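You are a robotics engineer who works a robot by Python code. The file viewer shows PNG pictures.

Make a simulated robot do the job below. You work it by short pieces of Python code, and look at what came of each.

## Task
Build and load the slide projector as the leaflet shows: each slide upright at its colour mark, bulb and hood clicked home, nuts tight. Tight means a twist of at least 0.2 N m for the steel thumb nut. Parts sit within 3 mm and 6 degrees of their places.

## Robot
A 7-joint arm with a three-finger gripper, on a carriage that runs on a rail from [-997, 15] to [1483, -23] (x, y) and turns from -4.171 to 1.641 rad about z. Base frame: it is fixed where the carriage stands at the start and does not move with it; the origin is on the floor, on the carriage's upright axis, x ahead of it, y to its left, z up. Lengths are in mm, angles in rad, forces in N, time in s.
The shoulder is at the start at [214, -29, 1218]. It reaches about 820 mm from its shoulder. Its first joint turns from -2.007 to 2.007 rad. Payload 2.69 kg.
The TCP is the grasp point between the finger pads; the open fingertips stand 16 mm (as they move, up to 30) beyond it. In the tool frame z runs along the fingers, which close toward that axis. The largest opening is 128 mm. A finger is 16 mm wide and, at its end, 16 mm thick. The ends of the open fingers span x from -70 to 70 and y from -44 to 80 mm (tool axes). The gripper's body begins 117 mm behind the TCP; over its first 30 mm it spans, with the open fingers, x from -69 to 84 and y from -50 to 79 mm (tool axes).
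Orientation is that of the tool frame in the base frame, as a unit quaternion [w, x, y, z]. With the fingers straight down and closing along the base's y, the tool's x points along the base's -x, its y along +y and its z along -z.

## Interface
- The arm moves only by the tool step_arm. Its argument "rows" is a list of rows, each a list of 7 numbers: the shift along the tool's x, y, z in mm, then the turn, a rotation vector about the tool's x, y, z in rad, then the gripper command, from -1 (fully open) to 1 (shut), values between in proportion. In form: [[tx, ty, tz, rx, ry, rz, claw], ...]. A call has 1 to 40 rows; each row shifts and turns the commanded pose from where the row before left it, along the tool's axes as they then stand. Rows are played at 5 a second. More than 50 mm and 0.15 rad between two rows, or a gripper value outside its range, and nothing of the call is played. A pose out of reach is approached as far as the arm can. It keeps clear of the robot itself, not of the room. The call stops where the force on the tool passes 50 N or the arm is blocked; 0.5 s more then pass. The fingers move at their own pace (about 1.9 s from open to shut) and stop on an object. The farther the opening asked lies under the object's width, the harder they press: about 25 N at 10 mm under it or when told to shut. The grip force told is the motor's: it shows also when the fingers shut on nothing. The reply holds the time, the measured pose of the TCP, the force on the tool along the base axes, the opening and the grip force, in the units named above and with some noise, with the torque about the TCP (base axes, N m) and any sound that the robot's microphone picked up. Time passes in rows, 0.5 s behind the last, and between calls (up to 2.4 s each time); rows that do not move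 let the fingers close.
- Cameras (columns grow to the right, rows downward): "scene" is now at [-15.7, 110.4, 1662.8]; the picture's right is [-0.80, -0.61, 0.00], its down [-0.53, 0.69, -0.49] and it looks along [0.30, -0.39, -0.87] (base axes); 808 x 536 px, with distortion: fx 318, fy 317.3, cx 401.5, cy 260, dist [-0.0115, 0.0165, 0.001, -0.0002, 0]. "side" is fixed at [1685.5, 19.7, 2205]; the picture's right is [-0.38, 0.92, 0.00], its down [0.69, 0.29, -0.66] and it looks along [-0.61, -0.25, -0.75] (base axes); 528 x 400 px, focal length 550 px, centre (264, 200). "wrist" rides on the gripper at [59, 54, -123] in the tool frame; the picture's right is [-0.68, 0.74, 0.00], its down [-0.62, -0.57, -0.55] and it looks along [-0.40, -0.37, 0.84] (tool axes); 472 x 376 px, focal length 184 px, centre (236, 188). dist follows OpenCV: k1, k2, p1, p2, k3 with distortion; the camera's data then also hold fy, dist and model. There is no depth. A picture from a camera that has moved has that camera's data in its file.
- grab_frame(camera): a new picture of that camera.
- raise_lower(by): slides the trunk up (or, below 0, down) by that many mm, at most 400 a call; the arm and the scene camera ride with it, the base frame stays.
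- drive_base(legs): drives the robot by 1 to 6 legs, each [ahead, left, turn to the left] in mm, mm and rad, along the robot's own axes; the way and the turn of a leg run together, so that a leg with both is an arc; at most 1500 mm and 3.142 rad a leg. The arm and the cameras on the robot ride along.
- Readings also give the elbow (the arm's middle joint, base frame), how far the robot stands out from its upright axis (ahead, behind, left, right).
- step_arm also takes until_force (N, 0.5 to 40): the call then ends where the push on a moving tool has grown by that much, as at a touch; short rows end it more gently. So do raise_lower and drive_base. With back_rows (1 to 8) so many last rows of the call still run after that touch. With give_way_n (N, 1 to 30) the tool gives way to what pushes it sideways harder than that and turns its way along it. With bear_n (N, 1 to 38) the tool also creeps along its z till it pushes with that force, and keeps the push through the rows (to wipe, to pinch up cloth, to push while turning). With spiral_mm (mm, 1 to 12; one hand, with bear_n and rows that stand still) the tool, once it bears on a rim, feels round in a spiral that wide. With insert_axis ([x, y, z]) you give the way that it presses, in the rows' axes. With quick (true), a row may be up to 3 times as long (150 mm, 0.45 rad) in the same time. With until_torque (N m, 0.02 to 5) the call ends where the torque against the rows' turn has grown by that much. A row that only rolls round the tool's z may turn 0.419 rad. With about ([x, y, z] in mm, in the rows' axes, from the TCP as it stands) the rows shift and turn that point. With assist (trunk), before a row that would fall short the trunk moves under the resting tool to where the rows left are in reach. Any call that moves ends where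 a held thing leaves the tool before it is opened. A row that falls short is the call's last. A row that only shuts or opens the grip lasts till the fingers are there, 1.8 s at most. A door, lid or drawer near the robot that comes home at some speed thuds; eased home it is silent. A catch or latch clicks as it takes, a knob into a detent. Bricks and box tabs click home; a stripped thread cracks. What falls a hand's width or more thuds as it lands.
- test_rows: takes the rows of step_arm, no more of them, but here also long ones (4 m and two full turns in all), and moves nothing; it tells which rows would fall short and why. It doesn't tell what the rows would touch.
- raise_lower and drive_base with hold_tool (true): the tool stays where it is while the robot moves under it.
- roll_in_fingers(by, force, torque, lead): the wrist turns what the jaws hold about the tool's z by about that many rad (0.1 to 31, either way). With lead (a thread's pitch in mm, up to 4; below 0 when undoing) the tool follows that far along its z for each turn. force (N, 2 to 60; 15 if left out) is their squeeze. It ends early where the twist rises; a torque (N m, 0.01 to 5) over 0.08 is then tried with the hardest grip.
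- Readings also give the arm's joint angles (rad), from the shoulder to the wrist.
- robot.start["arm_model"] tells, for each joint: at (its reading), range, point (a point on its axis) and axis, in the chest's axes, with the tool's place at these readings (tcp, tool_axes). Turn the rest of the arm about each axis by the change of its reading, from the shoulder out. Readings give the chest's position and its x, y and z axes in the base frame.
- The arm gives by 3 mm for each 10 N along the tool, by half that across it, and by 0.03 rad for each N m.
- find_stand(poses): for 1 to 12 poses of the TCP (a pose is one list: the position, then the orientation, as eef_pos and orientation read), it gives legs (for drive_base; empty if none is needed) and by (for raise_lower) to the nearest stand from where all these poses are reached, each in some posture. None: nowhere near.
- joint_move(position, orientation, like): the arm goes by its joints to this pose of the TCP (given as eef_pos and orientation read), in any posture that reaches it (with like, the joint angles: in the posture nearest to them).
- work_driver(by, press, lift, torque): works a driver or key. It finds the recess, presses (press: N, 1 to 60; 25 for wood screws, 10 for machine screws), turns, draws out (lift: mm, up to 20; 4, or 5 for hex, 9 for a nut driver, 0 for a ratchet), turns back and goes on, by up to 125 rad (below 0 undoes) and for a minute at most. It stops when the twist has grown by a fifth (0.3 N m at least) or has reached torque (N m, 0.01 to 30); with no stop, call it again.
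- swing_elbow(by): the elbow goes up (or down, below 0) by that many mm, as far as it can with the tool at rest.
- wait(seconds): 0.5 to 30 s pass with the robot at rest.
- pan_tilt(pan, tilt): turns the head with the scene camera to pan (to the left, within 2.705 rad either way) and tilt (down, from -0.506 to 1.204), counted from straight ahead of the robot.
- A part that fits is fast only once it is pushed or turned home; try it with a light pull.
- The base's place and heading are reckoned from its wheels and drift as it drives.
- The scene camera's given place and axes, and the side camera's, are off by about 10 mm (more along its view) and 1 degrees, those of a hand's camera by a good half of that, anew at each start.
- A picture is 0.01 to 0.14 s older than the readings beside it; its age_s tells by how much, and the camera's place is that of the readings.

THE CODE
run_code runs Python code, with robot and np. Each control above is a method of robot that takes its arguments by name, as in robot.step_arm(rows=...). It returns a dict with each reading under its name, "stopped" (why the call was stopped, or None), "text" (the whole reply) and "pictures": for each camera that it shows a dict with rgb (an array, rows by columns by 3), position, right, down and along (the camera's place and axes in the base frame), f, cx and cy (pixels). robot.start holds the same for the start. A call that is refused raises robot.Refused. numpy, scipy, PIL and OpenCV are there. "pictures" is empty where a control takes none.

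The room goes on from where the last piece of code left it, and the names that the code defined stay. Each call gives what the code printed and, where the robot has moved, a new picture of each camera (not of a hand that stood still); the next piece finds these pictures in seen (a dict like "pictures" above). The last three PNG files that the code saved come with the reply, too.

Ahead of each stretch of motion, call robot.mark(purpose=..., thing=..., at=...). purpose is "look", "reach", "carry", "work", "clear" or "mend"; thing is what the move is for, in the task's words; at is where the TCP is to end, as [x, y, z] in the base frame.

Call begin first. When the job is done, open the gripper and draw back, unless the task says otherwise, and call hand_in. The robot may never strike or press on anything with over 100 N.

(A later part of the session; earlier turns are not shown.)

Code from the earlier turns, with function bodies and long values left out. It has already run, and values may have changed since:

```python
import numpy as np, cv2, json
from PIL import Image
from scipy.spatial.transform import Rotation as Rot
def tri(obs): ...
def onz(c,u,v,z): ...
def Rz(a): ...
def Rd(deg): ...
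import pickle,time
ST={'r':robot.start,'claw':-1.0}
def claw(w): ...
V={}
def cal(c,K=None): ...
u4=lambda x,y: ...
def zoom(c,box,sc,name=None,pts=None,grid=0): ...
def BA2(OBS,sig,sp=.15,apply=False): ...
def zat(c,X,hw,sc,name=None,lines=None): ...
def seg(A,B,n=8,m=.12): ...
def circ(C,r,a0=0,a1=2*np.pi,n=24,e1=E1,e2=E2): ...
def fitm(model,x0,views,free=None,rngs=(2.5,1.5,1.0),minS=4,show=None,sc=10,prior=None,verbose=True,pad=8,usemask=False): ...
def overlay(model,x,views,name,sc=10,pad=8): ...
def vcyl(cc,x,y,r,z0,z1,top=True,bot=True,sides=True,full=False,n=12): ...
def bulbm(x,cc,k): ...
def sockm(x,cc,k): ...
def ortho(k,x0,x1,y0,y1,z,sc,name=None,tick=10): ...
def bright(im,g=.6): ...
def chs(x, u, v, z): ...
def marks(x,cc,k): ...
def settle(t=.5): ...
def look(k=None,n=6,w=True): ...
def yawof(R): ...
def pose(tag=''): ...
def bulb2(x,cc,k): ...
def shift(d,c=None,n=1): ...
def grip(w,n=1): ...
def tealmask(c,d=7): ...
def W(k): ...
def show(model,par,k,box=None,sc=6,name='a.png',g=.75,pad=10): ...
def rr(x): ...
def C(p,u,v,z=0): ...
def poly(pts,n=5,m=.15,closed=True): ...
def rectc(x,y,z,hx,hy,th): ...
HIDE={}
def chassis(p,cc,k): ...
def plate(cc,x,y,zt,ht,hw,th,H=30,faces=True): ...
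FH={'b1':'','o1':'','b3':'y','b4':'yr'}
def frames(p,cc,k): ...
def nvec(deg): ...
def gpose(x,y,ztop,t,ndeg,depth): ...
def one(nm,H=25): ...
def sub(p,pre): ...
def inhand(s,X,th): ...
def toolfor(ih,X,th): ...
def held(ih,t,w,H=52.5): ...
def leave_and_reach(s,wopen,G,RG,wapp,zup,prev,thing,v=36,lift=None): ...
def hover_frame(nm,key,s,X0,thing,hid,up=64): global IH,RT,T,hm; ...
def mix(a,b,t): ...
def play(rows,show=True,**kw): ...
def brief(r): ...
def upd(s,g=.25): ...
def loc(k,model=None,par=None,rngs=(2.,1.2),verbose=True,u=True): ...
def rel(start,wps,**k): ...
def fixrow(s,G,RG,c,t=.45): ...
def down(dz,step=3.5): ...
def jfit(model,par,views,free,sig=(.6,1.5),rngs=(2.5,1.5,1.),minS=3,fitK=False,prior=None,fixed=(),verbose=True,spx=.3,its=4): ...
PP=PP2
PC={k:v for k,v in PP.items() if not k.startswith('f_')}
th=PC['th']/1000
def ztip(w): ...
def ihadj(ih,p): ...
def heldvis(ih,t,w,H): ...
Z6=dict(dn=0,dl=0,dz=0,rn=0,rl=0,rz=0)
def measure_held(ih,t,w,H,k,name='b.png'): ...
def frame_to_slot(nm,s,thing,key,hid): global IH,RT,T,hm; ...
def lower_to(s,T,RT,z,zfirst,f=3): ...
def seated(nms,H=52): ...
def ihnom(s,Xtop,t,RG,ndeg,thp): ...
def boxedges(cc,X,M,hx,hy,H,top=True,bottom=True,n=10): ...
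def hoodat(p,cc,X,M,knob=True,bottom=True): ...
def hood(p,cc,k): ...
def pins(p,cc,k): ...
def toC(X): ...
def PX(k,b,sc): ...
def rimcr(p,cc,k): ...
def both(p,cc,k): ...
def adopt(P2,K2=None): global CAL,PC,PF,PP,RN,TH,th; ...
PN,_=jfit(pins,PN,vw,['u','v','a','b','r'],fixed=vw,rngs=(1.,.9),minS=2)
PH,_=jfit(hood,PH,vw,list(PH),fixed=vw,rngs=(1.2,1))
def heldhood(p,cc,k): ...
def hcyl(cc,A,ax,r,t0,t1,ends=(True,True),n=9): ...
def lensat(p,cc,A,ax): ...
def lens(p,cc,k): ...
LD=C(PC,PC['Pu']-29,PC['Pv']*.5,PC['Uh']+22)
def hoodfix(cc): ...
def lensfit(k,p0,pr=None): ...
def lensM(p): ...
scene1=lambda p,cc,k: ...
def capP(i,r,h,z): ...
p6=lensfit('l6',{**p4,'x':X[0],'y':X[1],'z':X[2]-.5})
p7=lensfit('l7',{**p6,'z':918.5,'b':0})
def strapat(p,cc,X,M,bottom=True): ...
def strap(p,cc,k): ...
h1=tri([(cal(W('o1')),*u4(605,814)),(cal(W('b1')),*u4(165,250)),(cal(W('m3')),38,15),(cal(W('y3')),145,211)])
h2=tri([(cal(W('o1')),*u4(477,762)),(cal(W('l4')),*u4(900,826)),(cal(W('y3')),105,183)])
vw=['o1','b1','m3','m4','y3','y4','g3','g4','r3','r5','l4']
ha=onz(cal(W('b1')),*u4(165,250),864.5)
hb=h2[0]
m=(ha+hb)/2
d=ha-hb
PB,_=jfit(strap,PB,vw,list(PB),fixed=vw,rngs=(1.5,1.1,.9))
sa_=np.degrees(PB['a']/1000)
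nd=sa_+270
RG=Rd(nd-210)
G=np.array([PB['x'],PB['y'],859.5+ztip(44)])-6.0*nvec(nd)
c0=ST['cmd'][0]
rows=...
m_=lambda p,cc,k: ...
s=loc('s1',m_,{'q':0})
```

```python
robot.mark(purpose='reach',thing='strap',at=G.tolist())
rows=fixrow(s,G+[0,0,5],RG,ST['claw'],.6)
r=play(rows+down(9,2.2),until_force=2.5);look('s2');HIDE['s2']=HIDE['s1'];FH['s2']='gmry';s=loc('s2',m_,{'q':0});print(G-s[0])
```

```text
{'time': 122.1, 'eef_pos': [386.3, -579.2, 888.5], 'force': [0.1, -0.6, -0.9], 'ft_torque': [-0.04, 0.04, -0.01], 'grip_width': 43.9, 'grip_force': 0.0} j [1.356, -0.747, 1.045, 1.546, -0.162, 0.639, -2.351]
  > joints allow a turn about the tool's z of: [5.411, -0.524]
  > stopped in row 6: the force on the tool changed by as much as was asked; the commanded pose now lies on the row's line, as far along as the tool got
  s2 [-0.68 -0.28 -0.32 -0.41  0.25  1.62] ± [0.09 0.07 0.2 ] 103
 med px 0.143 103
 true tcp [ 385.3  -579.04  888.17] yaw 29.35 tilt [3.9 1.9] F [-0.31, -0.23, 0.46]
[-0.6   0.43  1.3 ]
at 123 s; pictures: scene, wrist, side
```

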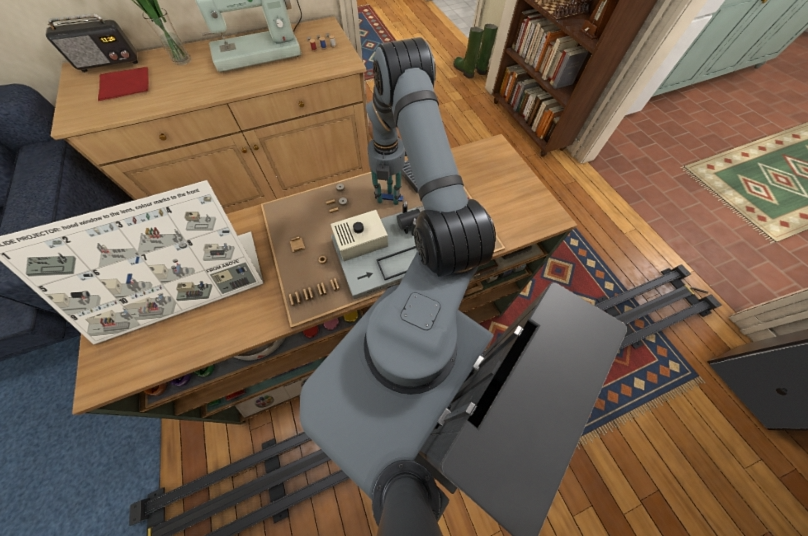

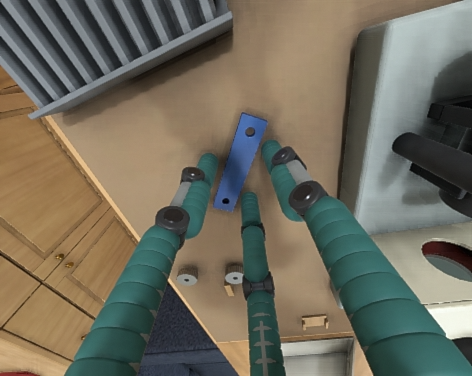

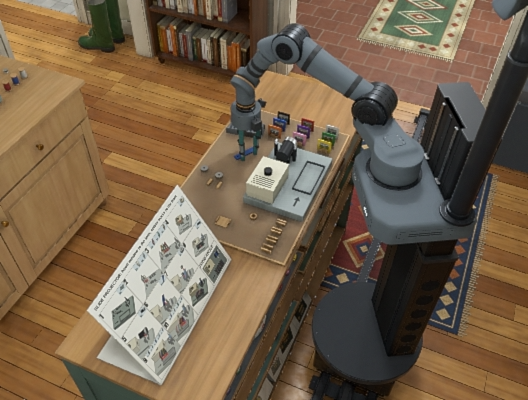

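```python
play(grip(36)+grip(21,2))
SD=C(PC,PC['Pu'],PC['Pv'],PC['Ph']+5);MS_=Rz(th-np.pi/2)
M0=Rz(PB['a']/1000);q=M0.T@(np.array([PB['x'],PB['y'],PB['z']])-s[0]);print(q)
IH=(RG.T@M0@np.array([q[0],-6.0,q[2]]),RG.T@M0);T,RT=toolfor(IH,SD,th-np.pi/2);print(T,yawof(RT))
robot.mark(purpose='carry',thing='strap',at=T.tolist())
c0=ST['cmd'][0]
play(rel(s,[(c0+[0,0,25],None,None),([383,-550,1008],Rd(5),None),([T[0],T[1],1008],RT,None),([T[0],T[1],996],RT,None)],v=32,blend=15));look('s3')
HIDE['s3']='mygrsdnwUeT';FH['s3']='gmry';PL2=p7
scene2=lambda p,cc,k:both(PP,cc,k)+hoodfix(cc)
s=loc('s3',scene2,{'q':0})
def heldstrap(p,cc,k):
    c=W(k);a,b=ihadj(IH,p);return strapat(PB,cc,c['tp']+c['tR']@a,c['tR']@b,bottom=False)
ps,_=jfit(heldstrap,Z6,['s3'],list(Z6),fixed=['s3'],rngs=(1.5,1,.8),prior=dict(dn=(0,.5),dl=(0,.3),dz=(0,.7),rn=(0,40),rl=(0,20),rz=(0,6)))
show(lambda p,cc,k:scene2(p,cc,k)+heldstrap(ps,cc,k),{},'s3',(0,0,472,300),4,'a.png');show(lambda p,cc,k:heldstrap(ps,cc,k),{},'s3',(195,100,295,225),11,'b.png');
```

```text
{'time': 124.0, 'eef_pos': [386.2, -579.3, 888.5], 'force': [-0.7, -0.6, -0.2], 'ft_torque': [0.0, 0.03, 0.03], 'grip_width': 30.7, 'grip_force': 22.7} j [1.356, -0.747, 1.045, 1.546, -0.162, 0.639, -2.351]
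  > mean force: [0.16, -0.11, 0.12]
  > joints allow a turn about the tool's z of: [5.411, -0.524]
[ -0.74  -5.93 -23.72]
[ 380.82 -439.31  969.93] -30.95716151963172
{'time': 126.8, 'eef_pos': [383.0, -439.6, 995.5], 'force': [0.4, 0.3, 0.9], 'ft_torque': [0.0, 0.02, 0.01], 'grip_width': 30.7, 'grip_force': 23.1} j [1.484, -0.864, 0.483, 2.229, -0.124, 0.501, -1.272]
  > joints allow a turn about the tool's z of: [4.538, -1.745]
  s3 [-0.65  1.01 -0.08  2.64 -0.06  1.15] ± [0.1  0.1  0.15] 245
 med px 0.214 245
 true tcp [ 382.54 -439.    995.42] yaw -31.00 tilt [2.2 2. ] F [0.3, 0.07, -0.23]
 true-cmd [ 1.72  0.31 -0.58] [ 2.  -2.2 -0.8]
dn=-0.14±0.16 dl=-0.20±0.11 dz=-0.17±0.42 rn=14.44±9.43 rl=3.32±6.14 rz=-0.74±2.57
 med px 0.176 31
at 127 s; pictures: scene, wrist, side, a.png, b.png
```

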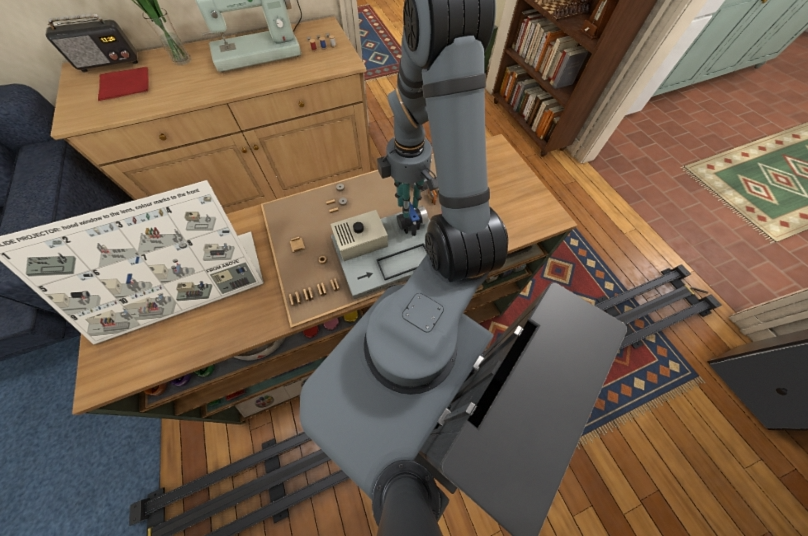

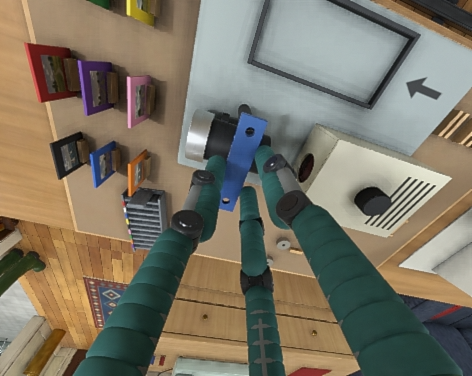

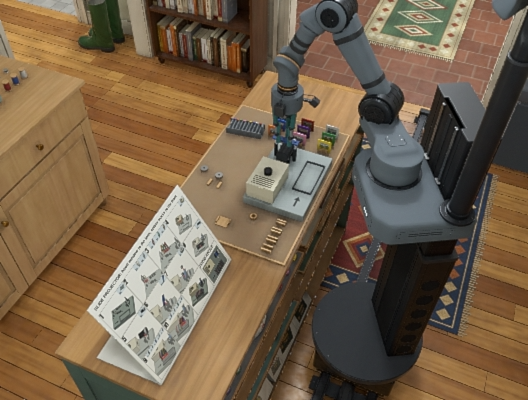

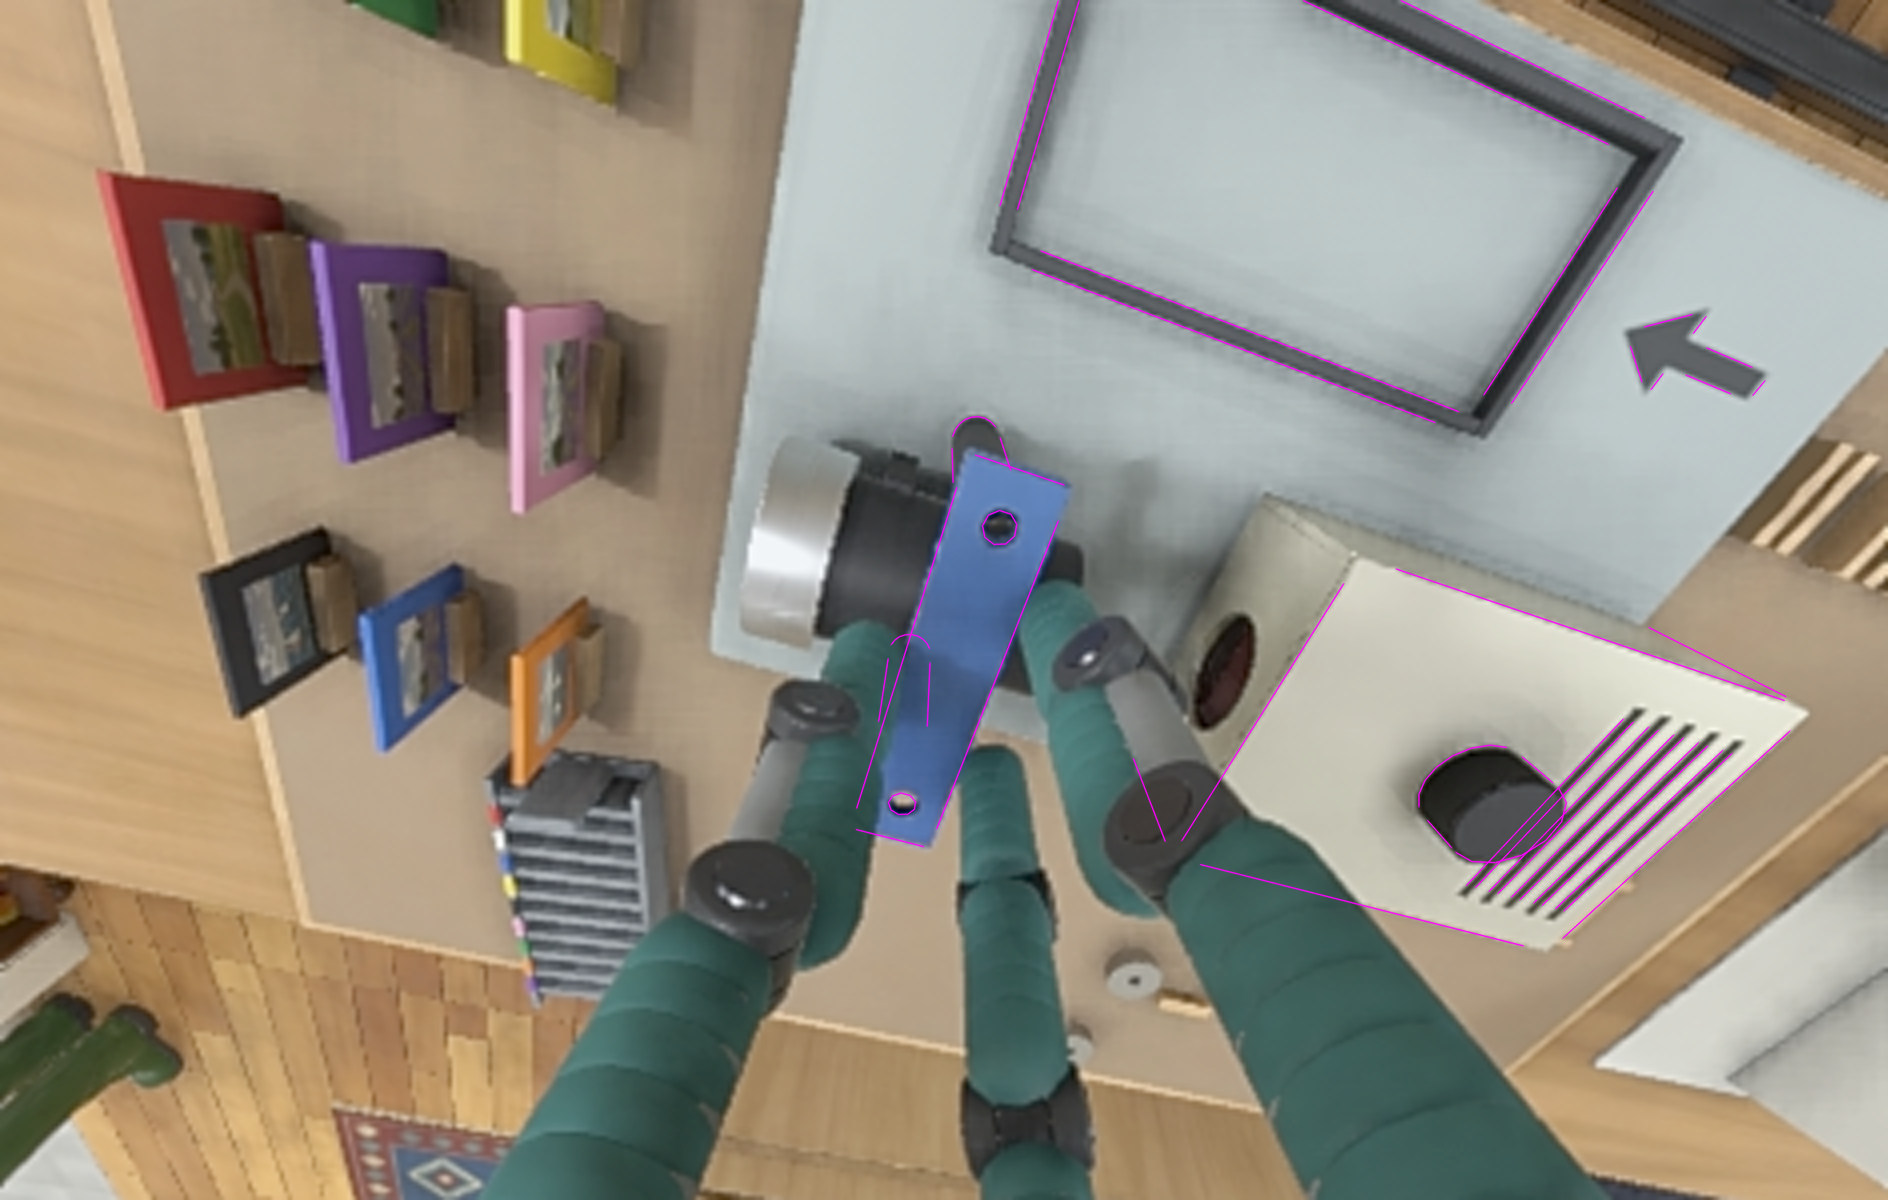

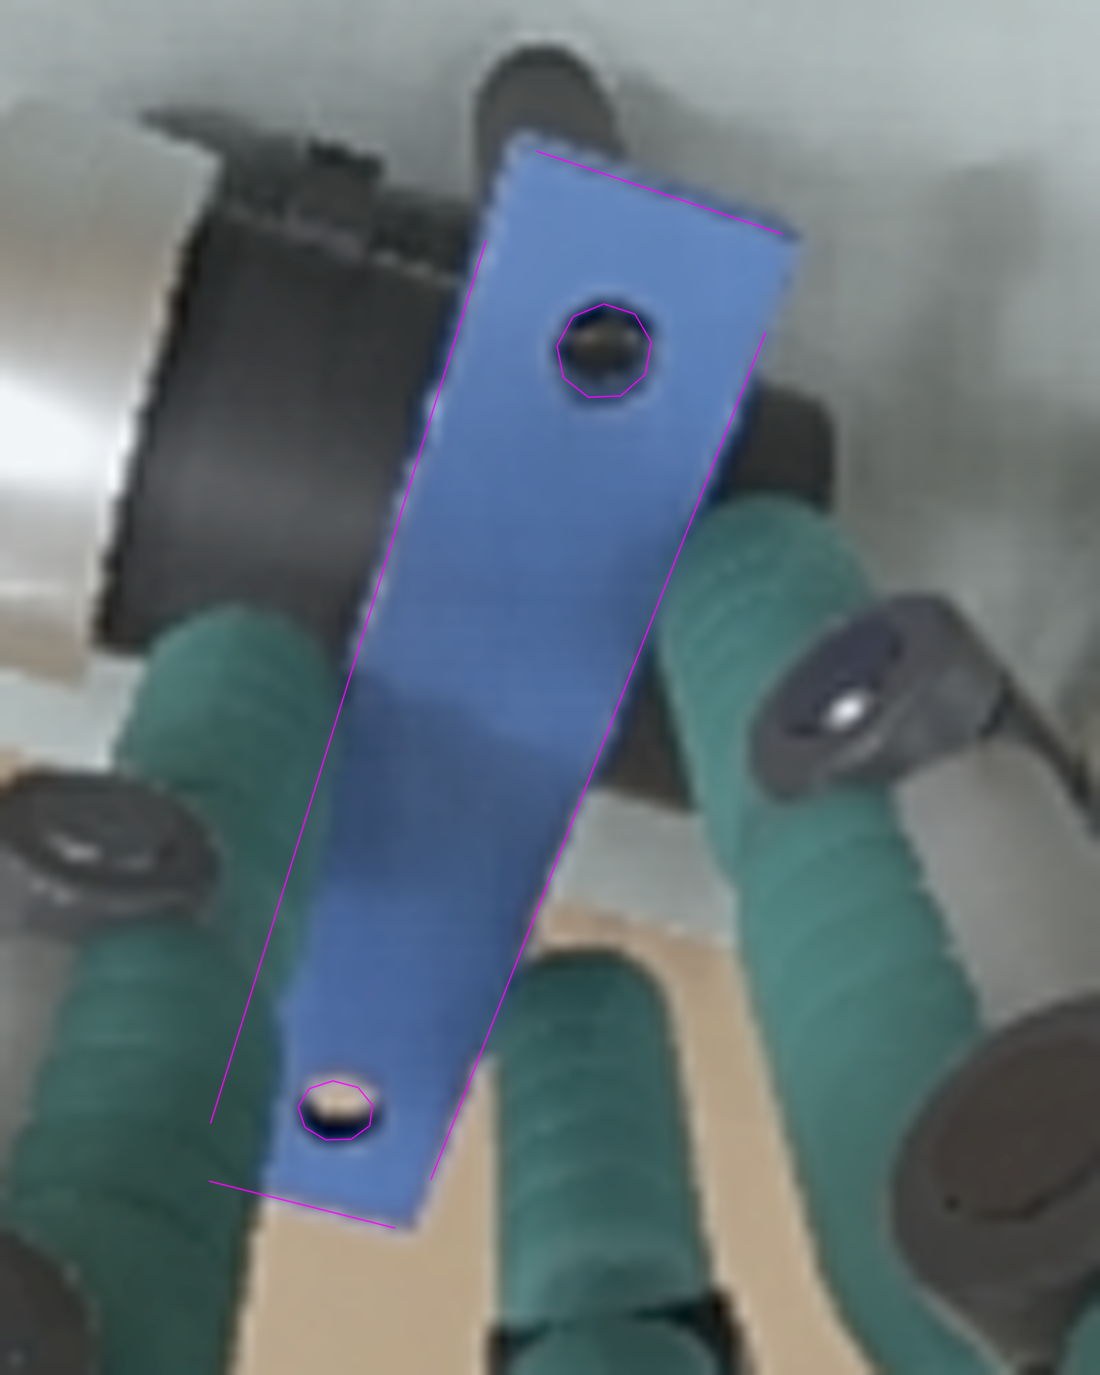

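```python
c=cal(W('s3'));ZS=908.5
SL0={'red':((103,172),(163,408)),'purple':((317,242),(347,462)),'pink':((516,306),(520,513)),'black':((204,575),(238,716)),'blue':((366,618),(383,750)),'orange':((517,657),(518,783))}
PSL=dict(sz=ZS,st=2,sw=25)
for nm,(A,B) in SL0.items():
    A=onz(c,*u4(*A),ZS);B=onz(c,*u4(*B),ZS);print(nm,(A+B)/2,np.linalg.norm(A-B));PSL.update({'x'+nm:(A[0]+B[0])/2,'y'+nm:(A[1]+B[1])/2,'a'+nm:th*1000})
for nm,o in dict(yellow='pink',green='purple',white='red').items():
    d=np.array([PSL['xpink']-PSL['xorange'],PSL['ypink']-PSL['yorange']]);PSL.update({'x'+nm:PSL['x'+o]+d[0],'y'+nm:PSL['y'+o]+d[1],'a'+nm:th*1000})
NAMES=['red','white','blue','yellow','black','pink','green','orange','purple'];GONE={}
def slides(p,cc,k):
    out=[]
    for nm in NAMES:
        if nm in GONE.get(k,()):continue
        out+=plate(cc,p['x'+nm],p['y'+nm],p['sz'],p['st'],p['sw'],p['a'+nm]/1000,H=36)
    return out
vw=['l4','l5','l6','s3','r3','g3','r5']
for k in('r3','g3','r5'): GONE[k]=('red','purple','black','blue','white','green','yellow')
PSL,_=jfit(slides,PSL,vw,list(PSL),fixed=vw,rngs=(2.5,1.5,1),prior={'a'+n:(th*1000,10) for n in NAMES})
show(slides,PSL,'l4',(50,0,220,210),7,'a.png');
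```

```text
red [ 175.09 -426.5   908.5 ] 48.96269208961031
purple [ 217.77 -427.24  908.5 ] 49.33533389386415
pink [ 260.85 -427.9   908.5 ] 50.00819290369772
black [ 173.85 -520.65  908.5 ] 48.500817348053225
blue [ 216.55 -521.56  908.5 ] 48.22569281051776
orange [ 258.8  -522.57  908.5 ] 48.910397866359844
sz=909.15±0.07 st=1.38±0.02 sw=24.58±0.03 xred=175.06±0.07 yred=-426.61±0.05 ared=-21.86±2.58 xpurple=217.47±0.05 ypurple=-427.47±0.05 apurple=-23.25±2.21 xpink=260.25±0.04 ypink=-428.15±0.05 apink=-11.10±2.01 xblack=173.23±0.08 yblack=-521.41±0.10 ablack=-30.35±2.48 xblue=216.13±0.06 yblue=-521.80±0.10 ablue=-22.04±2.12 xorange=258.79±0.06 yorange=-523.03±0.09 aorange=-13.09±1.92 xyellow=261.77±0.12 yyellow=-333.73±0.05 ayellow=-19.17±6.19 xgreen=219.07±0.23 ygreen=-332.98±0.06 agreen=-16.01±7.06 xwhite=177.14±10.00 ywhite=-331.83±10.00 awhite=-16.71±7.07
 med px 0.205 1090
at 127 s; pictures: a.png
```

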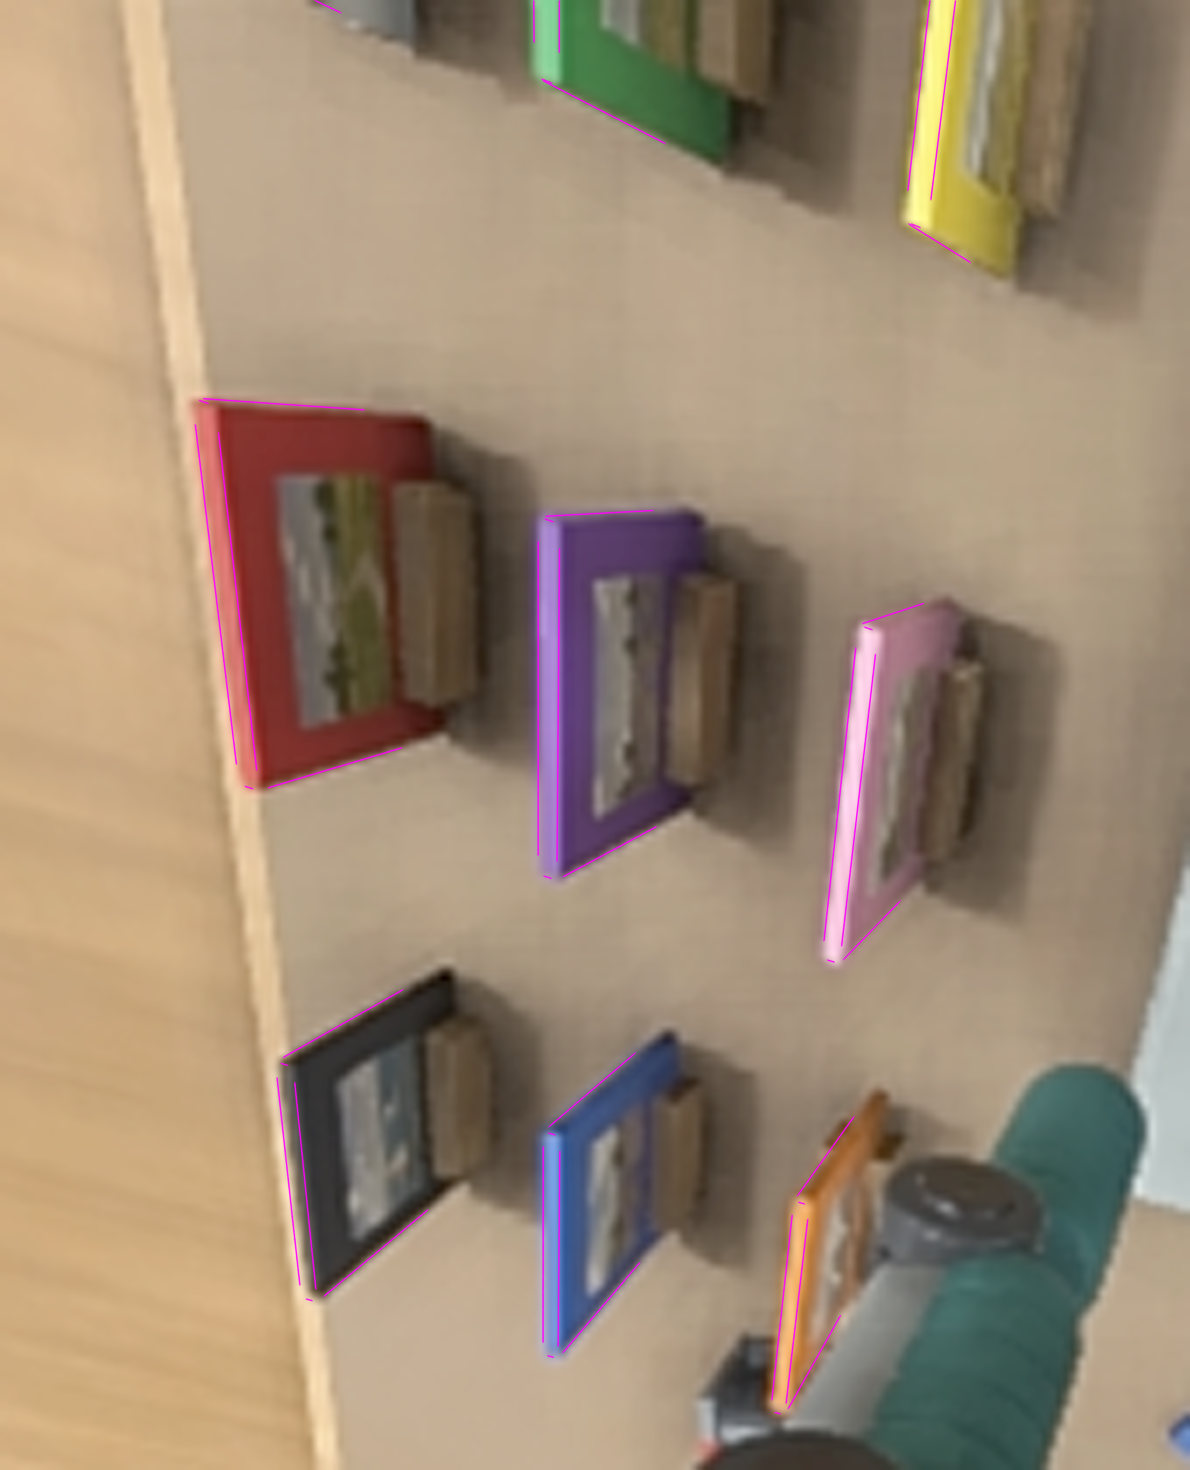

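```python
def rimcr(p,cc,k):
    out=[];hid=HIDE.get(k,'');l=Rz(-p['th']/1000)@(cc['position']-C(p,0,0))
    if 'R' not in hid:
        for sg in(1,-1):
            for e,nr in((0,-1),(1,1)):
                v=p['Rv']+sg*(p['Rb']+e*p['Rw']);z=0 if (l[1]-v)*sg*nr>0 else p['Rh']
                out.append(seg(C(p,p['Ru']-p['Ra'],v,z),C(p,p['Ru']+p['Ra'],v,z),16,.06))
                u=p['Ru']+sg*(p['Ra']+e*p['Rw']);z=0 if (l[0]-u)*sg*nr>0 else p['Rh']
                out.append(seg(C(p,u,p['Rv']-p['Rb'],z),C(p,u,p['Rv']+p['Rb'],z),9,.1))
    if 'P' not in hid:
        for sg,nm in((1,'F'),(-1,'B')):
            if nm in hid: continue
            X=C(p,p['Pu'],p['Pv']+sg*p['Pb']);q=vcyl(cc,X[0],X[1],p['Pr'],X[2],X[2]+p['Ph'],n=9)
            out+=q[1:2] if 'T' in hid else q
            if 'T' not in hid: out+=vcyl(cc,X[0],X[1],p['Sr'],X[2]+p['Ph']+8,X[2]+71,top=False,bot=False)
    if 'U' not in hid:
        for u0 in(p['U1'],p['U2']):
            for sg in(1,-1):
                u=u0+sg*p['Uw'];z=0 if (l[0]-u)*sg>0 else p['Uh'];out.append(seg(C(p,u,-14,z),C(p,u,8,z),7,0))
    return out
HOODV={'h3','l1','l3','l4','l5','l6','l7','s3'};SLV={'l4','l5','l6','l7','s3','r3','g3','r5'};STV={'o1','b1','m3','m4','y3','y4','g3','g4','r3','r5','s1','s2'}
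def world(p,cc,k):
    out=both(p,cc,k)
    if k in HOODV: out+=hoodat({**PH,'hl':p['h_l'],'hw':p['h_w']},cc,C(p,p['h_u'],p['h_v'],p['h_z']),Rz(p['th']/1000+p['h_a']/1000+np.pi),bottom=False)
    if k in SLV: out+=slides(sub(p,'s_'),cc,k)
    if k in STV: out+=strap(sub(p,'b_'),cc,k)
    return out
PW={**PP,**{'s_'+k:v for k,v in PSL.items()},**{'b_'+k:v for k,v in PB.items()},'h_u':PN['u'],'h_v':0,'h_z':59.5,'h_a':0,'h_l':PH['hl'],'h_w':PH['hw']}
HIDE['s1']=HIDE['s2']='mygrswRUaeF';HIDE['s3']='mygrsdnwUeTB';HIDE['l4']='mygrsdnwUeB';HIDE['l5']=HIDE['l6']=HIDE['l7']='mygrsdnwUeTB'
VW=['o1','b1','b3','b6','m3','m4','y3','y4','g1','g3','r3','r5','h3','l1','l4','l5','l7','s1','s2','s3']
fr=[n for n in PW if n not in('eR','eF','lm','ly','lg','lr','Sh','s_xwhite','s_ywhite','s_awhite') and not n.startswith('f_')]
t0=time.time();PW2,K2=jfit(world,PW,VW,fr,rngs=(1.3,1.),fitK=True,its=2,prior={'s_a'+n:(th*1000,10) for n in NAMES});print(time.time()-t0)
```

```text
X=549.64±0.07 Y=-441.08±0.08 Z=888.85±0.10 th=-16.60±0.46 um=23.92±0.05 hm=2.38±0.04 uy=-26.00±0.05 hy=5.53±0.03 ug=-48.02±0.05 hg=1.80±0.03 ur=-69.05±0.06 hr=3.43±0.02 sz=11.69±0.16 ro=10.59±0.03 ri=6.34±0.03 av=110.10±0.07 a0=-21.25±0.13 a1=-4.15±0.06 a2=23.36±0.07 aw=10.54±0.08 at=3.34±0.02 eL=49.50±0.07 eB=-54.73±0.07 dx1=562.86±0.12 dy1=-600.40±0.17 dx2=562.31±0.13 dy2=-636.51±0.21 dz=866.57±0.20 dl=13.94±0.04 dw=3.95±0.04 nx1=525.59±0.13 ny1=-618.86±0.19 nx2=515.55±0.15 ny2=-679.84±0.25 nz=871.79±0.19 nr=12.79±0.03 wx=645.74±0.09 wy=-439.65±0.09 wz=868.56±0.18 wr=10.98±0.06 wi=6.51±0.07 Ru=-114.15±0.08 Rv=110.14±0.07 Ra=67.74±0.04 Rb=29.48±0.02 Rw=3.88±0.02 Rh=6.59±0.06 Pu=-174.39±0.10 Pv=-0.20±0.07 Pb=34.10±0.03 Pr=6.78±0.02 Ph=52.41±0.10 Sr=2.91±0.02 U1=-156.32±0.11 U2=-192.45±0.14 Uw=3.89±0.08 Uh=7.31±0.26 s_sz=908.51±0.21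 s_st=1.40±0.01 s_sw=24.65±0.04 s_xred=174.25±0.31 s_yred=-426.98±0.21 s_ared=-16.03±1.92 s_xpurple=217.15±0.25 s_ypurple=-427.75±0.19 s_apurple=-16.40±1.87 s_xpink=260.27±0.20 s_ypink=-428.41±0.18 s_apink=-13.42±1.84 s_xblack=172.77±0.33 s_yblack=-522.06±0.29 s_ablack=-26.20±2.29 s_xblue=215.72±0.27 s_yblue=-522.65±0.27 s_ablue=-18.46±2.08 s_xorange=258.70±0.22 s_yorange=-523.59±0.23 s_aorange=-14.93±1.94 s_xyellow=261.79±0.22 s_yyellow=-333.56±0.18 s_ayellow=-16.86±5.77 s_xgreen=218.66±0.33 s_ygreen=-332.78±0.20 s_agreen=-15.95±7.06 b_x=382.00±0.15 b_y=-583.53±0.17 b_z=864.48±0.16 b_a=-537.69±1.18 b_hl=44.93±0.04 b_hw=9.87±0.04 b_t=5.02±0.11 b_hd=33.99±0.05 b_hr=3.39±0.03 h_u=-24.27±0.10 h_v=-0.20±0.08 h_z=60.04±0.08 h_a=-3.13±0.86 h_l=65.89±0.07 h_w=45.99±0.05
  o1 [-0.19  0.18  0.03  1.14  0.56 -0.11] ± [0.13 0.14 0.16] 668
  b1 [-0.76  0.17 -0.77 -2.61  0.39 -0.61] ± [0.12 0.12 0.15] 406
  b3 [-0.94 -0.25 -0.65 -1.23  0.8  -1.17] ± [0.13 0.12 0.17] 272
  b6 [-0.04  0.95 -0.55 -0.05 -3.31 -0.58] ± [0.13 0.11 0.15] 256
  m3 [-0.71 -0.58 -0.6  -0.08  0.35 -0.71] ± [0.13 0.11 0.15] 301
  m4 [ 0.36  0.65  0.71 -0.06  0.86  1.95] ± [0.12 0.1  0.14] 287
  y3 [ 0.11 -0.57  1.1   0.78  0.24 -0.3 ] ± [0.09 0.11 0.14] 405
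  y4 [ 0.83  0.73 -0.21  0.32 -2.41  0.66] ± [0.08 0.1  0.14] 385
  g1 [-0.11 -0.36  0.23 -1.39 -0.87 -1.37] ± [0.08 0.11 0.17] 153
  g3 [ 0.96  0.44  0.24  0.88 -1.39  1.67] ± [0.11 0.12 0.16] 338
  r3 [ 0.43 -0.65  0.47  1.29 -0.21  1.03] ± [0.11 0.12 0.15] 349
  r5 [ 0.53 -0.74 -0.21 -0.04 -1.65 -1.05] ± [0.1  0.11 0.15] 340
  h3 [ 0.43  0.44  0.31 -1.99  0.15  0.84] ± [0.14 0.13 0.15] 230
  l1 [-0.15  0.23 -0.32 -0.08 -1.21 -0.3 ] ± [0.24 0.19 0.26] 187
  l4 [-1.41  0.2   0.75 -1.72 -0.3  -0.01] ± [0.15 0.15 0.17] 521
  l5 [ 0.28  0.01  0.51 -1.06 -0.63  1.  ] ± [0.15 0.14 0.16] 403
  l7 [-0.09  0.55  0.44  0.13 -0.43  0.57] ± [0.15 0.14 0.15] 370
  s1 [ 0.69  1.27 -1.45  0.33  0.77  0.44] ± [0.19 0.17 0.18] 121
  s2 [-0.31 -0.15 -0.47 -0.47  0.33 -0.15] ± [0.19 0.17 0.18] 119
  s3 [-0.28  1.01  0.47  0.95  0.95  0.41] ± [0.14 0.14 0.15] 478
K [ 2.76 -5.96 -0.92 -0.03 -6.79  7.31] [0.44 0.46 0.44 0.1  0.1  0.18]
 med px 0.113 6589
21.600937366485596
at 127 s; pictures: none, as the robot has not moved
```

```python
s_old=s;adopt(PW2,K2);PW=PW2;PB=sub(PW,'b_');PSL=sub(PW,'s_');s=(W('s3')['tp'],W('s3')['tR']);ST['cmd']=(ST['cmd'][0]+s[0]-s_old[0],s[1]@s_old[1].T@ST['cmd'][1])
ps,_=jfit(heldstrap,ps,['s3'],list(Z6),fixed=['s3'],rngs=(1,.8),prior=dict(dn=(0,.5),dl=(0,.3),dz=(0,.5),rn=(0,20),rl=(0,10),rz=(0,6)))
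IH=ihadj(IH,{**ps,'rn':0,'rl':0});SD=C(PC,PC['Pu'],PC['Pv'],PC['Ph']+5);T,RT=toolfor(IH,SD,th-np.pi/2);print(T-s[0],T-ST['cmd'][0],yawof(RT))
def wloc(k,hid,hood_=True,sl=True,gone=(),model=None):
    HIDE[k]=hid;FH[k]='gmry';GONE[k]=gone
    if hood_:HOODV.add(k)
    if sl:SLV.add(k)
    return loc(k,model or world,PW)
robot.mark(purpose='carry',thing='strap',at=T.tolist())
play(fixrow(s,T+[0,0,22.3],RT,ST['claw'],.6));look('s4');s=wloc('s4',HIDE['s3']);print(T-s[0],(Rot.from_matrix(RT@s[1].T).as_rotvec()*1000).round(1))
zoom(V['s4'],(205,105,285,220),11,'b.png');
```

```text
dn=-0.12±0.13 dl=-0.10±0.10 dz=-0.13±0.34 rn=7.82±8.72 rl=2.25±5.02 rz=-0.06±2.52
 med px 0.093 32
[ -1.56  -0.34 -25.86] [ -0.27  -0.11 -26.29] -30.948030671090006
{'time': 127.9, 'eef_pos': [381.6, -439.6, 992.6], 'force': [-0.3, -0.7, -1.0], 'ft_torque': [-0.02, -0.03, 0.01], 'grip_width': 30.7, 'grip_force': 22.9} j [1.487, -0.864, 0.492, 2.231, -0.12, 0.487, -1.272]
  > joints allow a turn about the tool's z of: [4.538, -1.745]
  s4 [-0.13  0.14 -0.75  0.32  0.21  1.64] ± [0.06 0.05 0.03] 482
 med px 0.124 482
 true tcp [ 381.92 -438.47  992.45] yaw -31.04 tilt [1.4 0.7] F [0.18, -0.19, -0.37]
 true-cmd [ 1.34  1.02 -0.21] [ 1.6 -2.4 -1.9]
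[ -0.56  -0.88 -22.35] [-0.7  1.4  1.6]
at 128 s; pictures: scene, wrist, side, b.png
```

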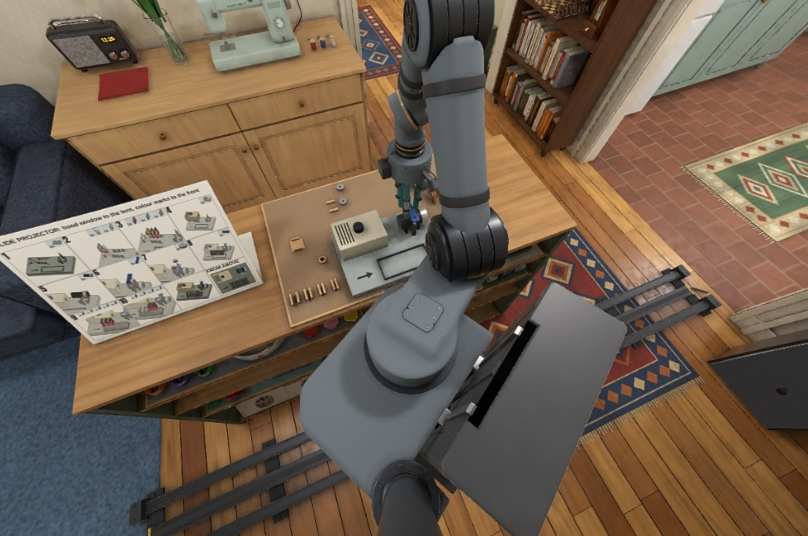

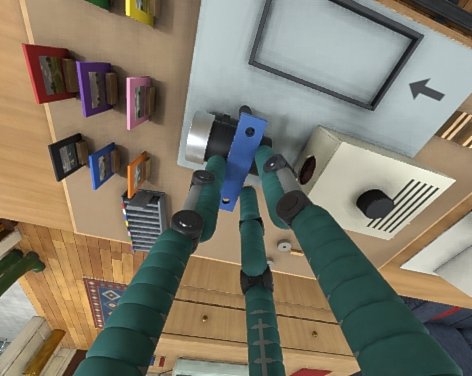

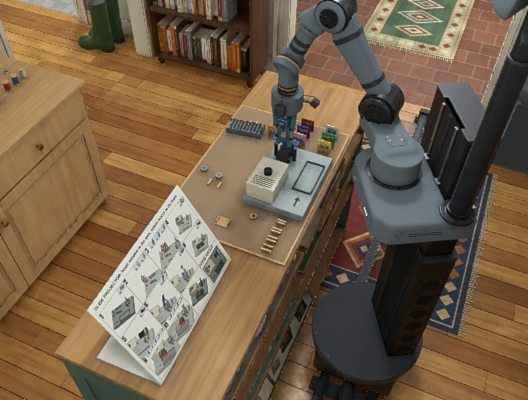

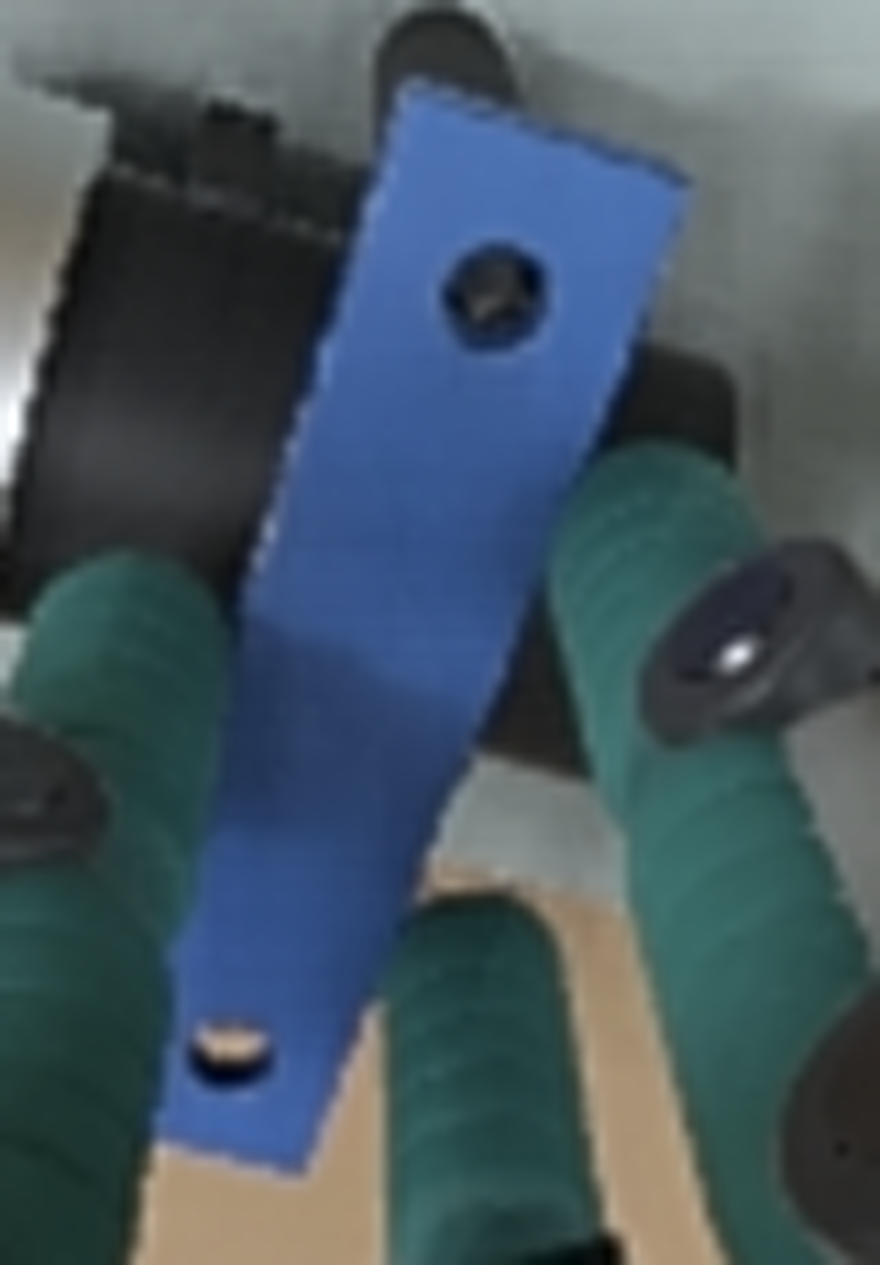

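```python
rows=fixrow(s,T+[0,0,21.8],RT,ST['claw'],.8)
r=play(rows+down(4.5,1.5)+down(19.5,3.9),until_force=3);look('s5');s=wloc('s5',HIDE['s3']);print(T-s[0])
zoom(V['s5'],(195,100,295,225),10,'b.png');
```

```text
{'time': 130.9, 'eef_pos': [382.9, -439.9, 970.9], 'force': [-1.0, -1.1, 0.4], 'ft_torque': [0.0, -0.03, -0.01], 'grip_width': 30.7, 'grip_force': 23.1} j [1.538, -0.934, 0.576, 2.211, -0.115, 0.408, -1.218]
  > joints allow a turn about the tool's z of: [4.363, -1.745]
  > stopped in row 9: the force on the tool changed by as much as was asked; the commanded pose now lies on the row's line, as far along as the tool got
  s5 [ 1.09  0.9   0.5   1.19  0.72 -0.93] ± [0.05 0.04 0.02] 460
 med px 0.125 460
 true tcp [ 381.01 -439.26  970.4 ] yaw -31.09 tilt [-4.4 -2.4] F [0.06, 0.18, -0.11]
[ 0.35 -0.09 -0.29]
at 131 s; pictures: scene, wrist, side, b.png
```

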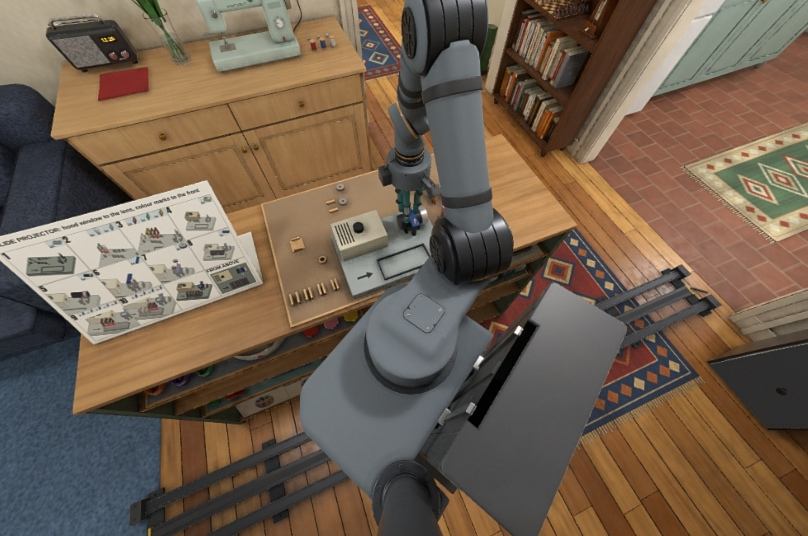

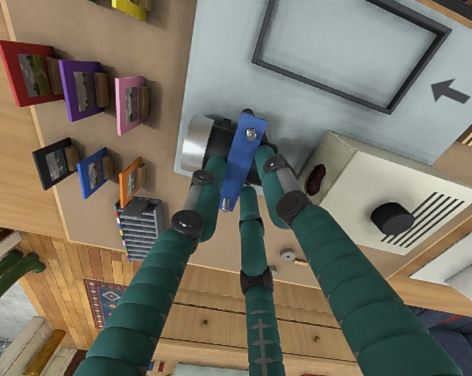

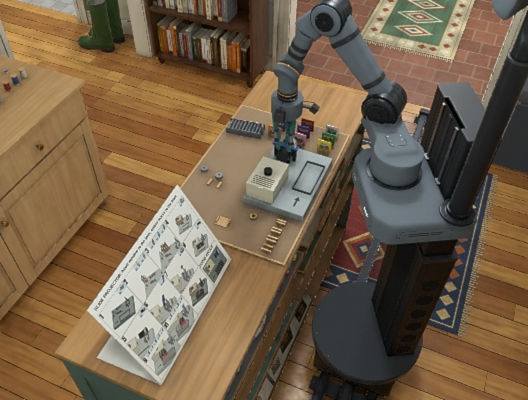

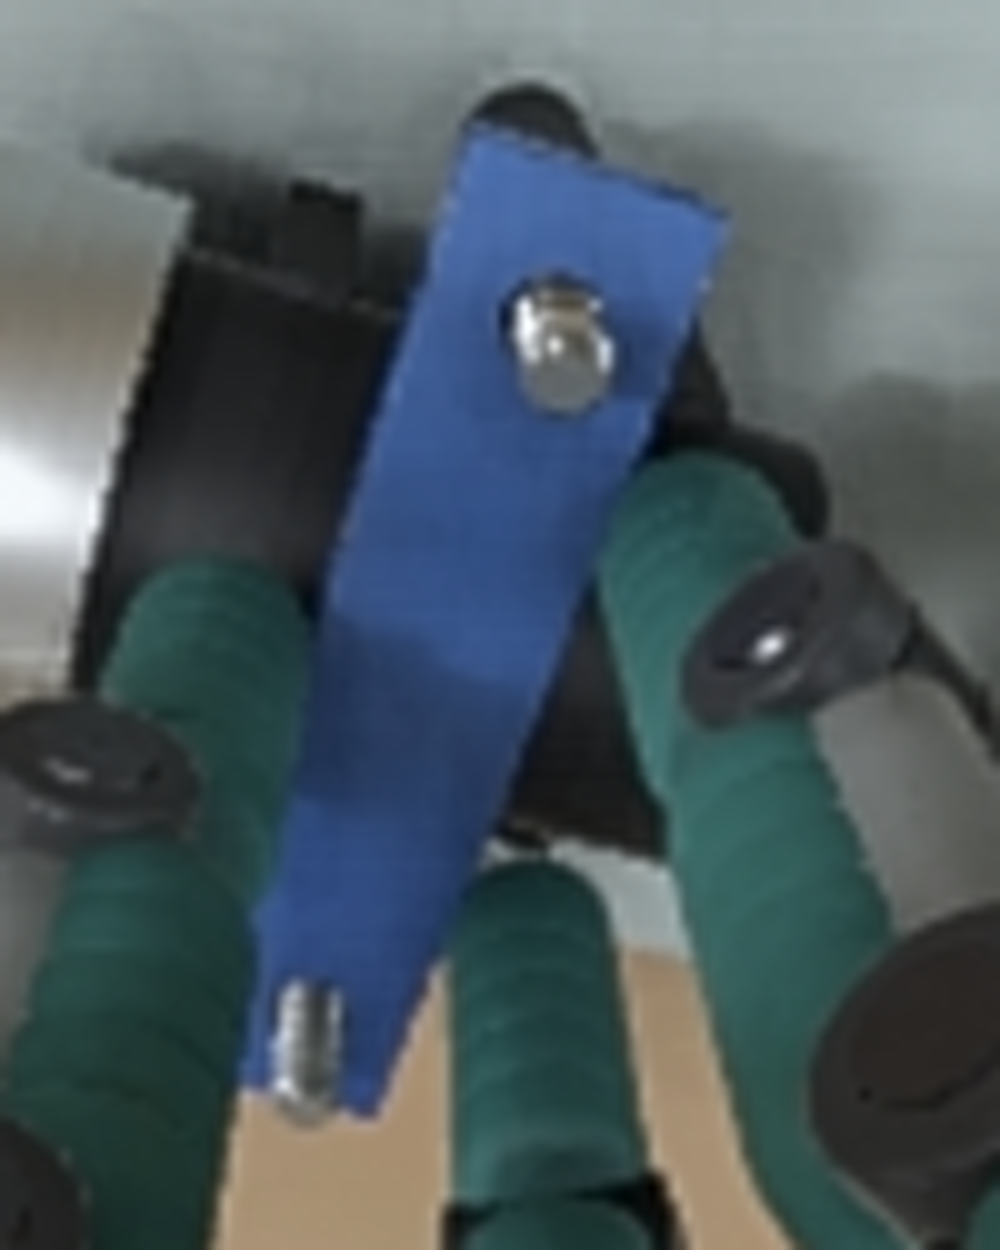

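```python
N1=np.array([PC['nx1'],PC['ny1'],858.7+1.8+ztip(30)]);RG=Rd(29)
robot.mark(purpose='clear',thing='strap',at=[381,-439,1000])
play(grip(36),show=False);c0=ST['cmd'][0]
robot.mark(purpose='reach',thing='thumb nut',at=N1.tolist())
play(rel(s,[(c0+[0,0,34],None,None),([N1[0]-15,N1[1]+18,985],RG,claw(40)),(N1+[0,0,30],RG,None),(N1,RG,None)],v=38,blend=14));look('n1')
s=wloc('n1','mygrswRPUae',hood_=False,sl=False);print(N1-s[0]);show(world,PW,'n1',(0,0,472,300),4,'a.png');
```

```text
{'time': 135.4, 'eef_pos': [526.1, -619.1, 888.6], 'force': [-0.5, 0.1, -0.2], 'ft_torque': [-0.03, 0.02, -0.01], 'grip_width': 39.6, 'grip_force': 0.1} j [1.07, -0.712, 1.08, 1.45, -0.187, 0.716, -2.114]
  > joints allow a turn about the tool's z of: [5.236, -0.873]
  n1 [-0.17  0.46 -1.28 -0.07  0.    0.6 ] ± [0.15 0.09 0.22] 53
 med px 0.173 53
 true tcp [ 525.58 -618.73  888.83] yaw 28.89 tilt [1.7 6.3] F [-0.08, -0.27, 0.07]
 true-cmd [-0.01  0.13 -0.93] [ 6.3 -1.7 -1.9]
[ 0.01 -0.13  0.93]
at 136 s; pictures: scene, wrist, side, a.png
```

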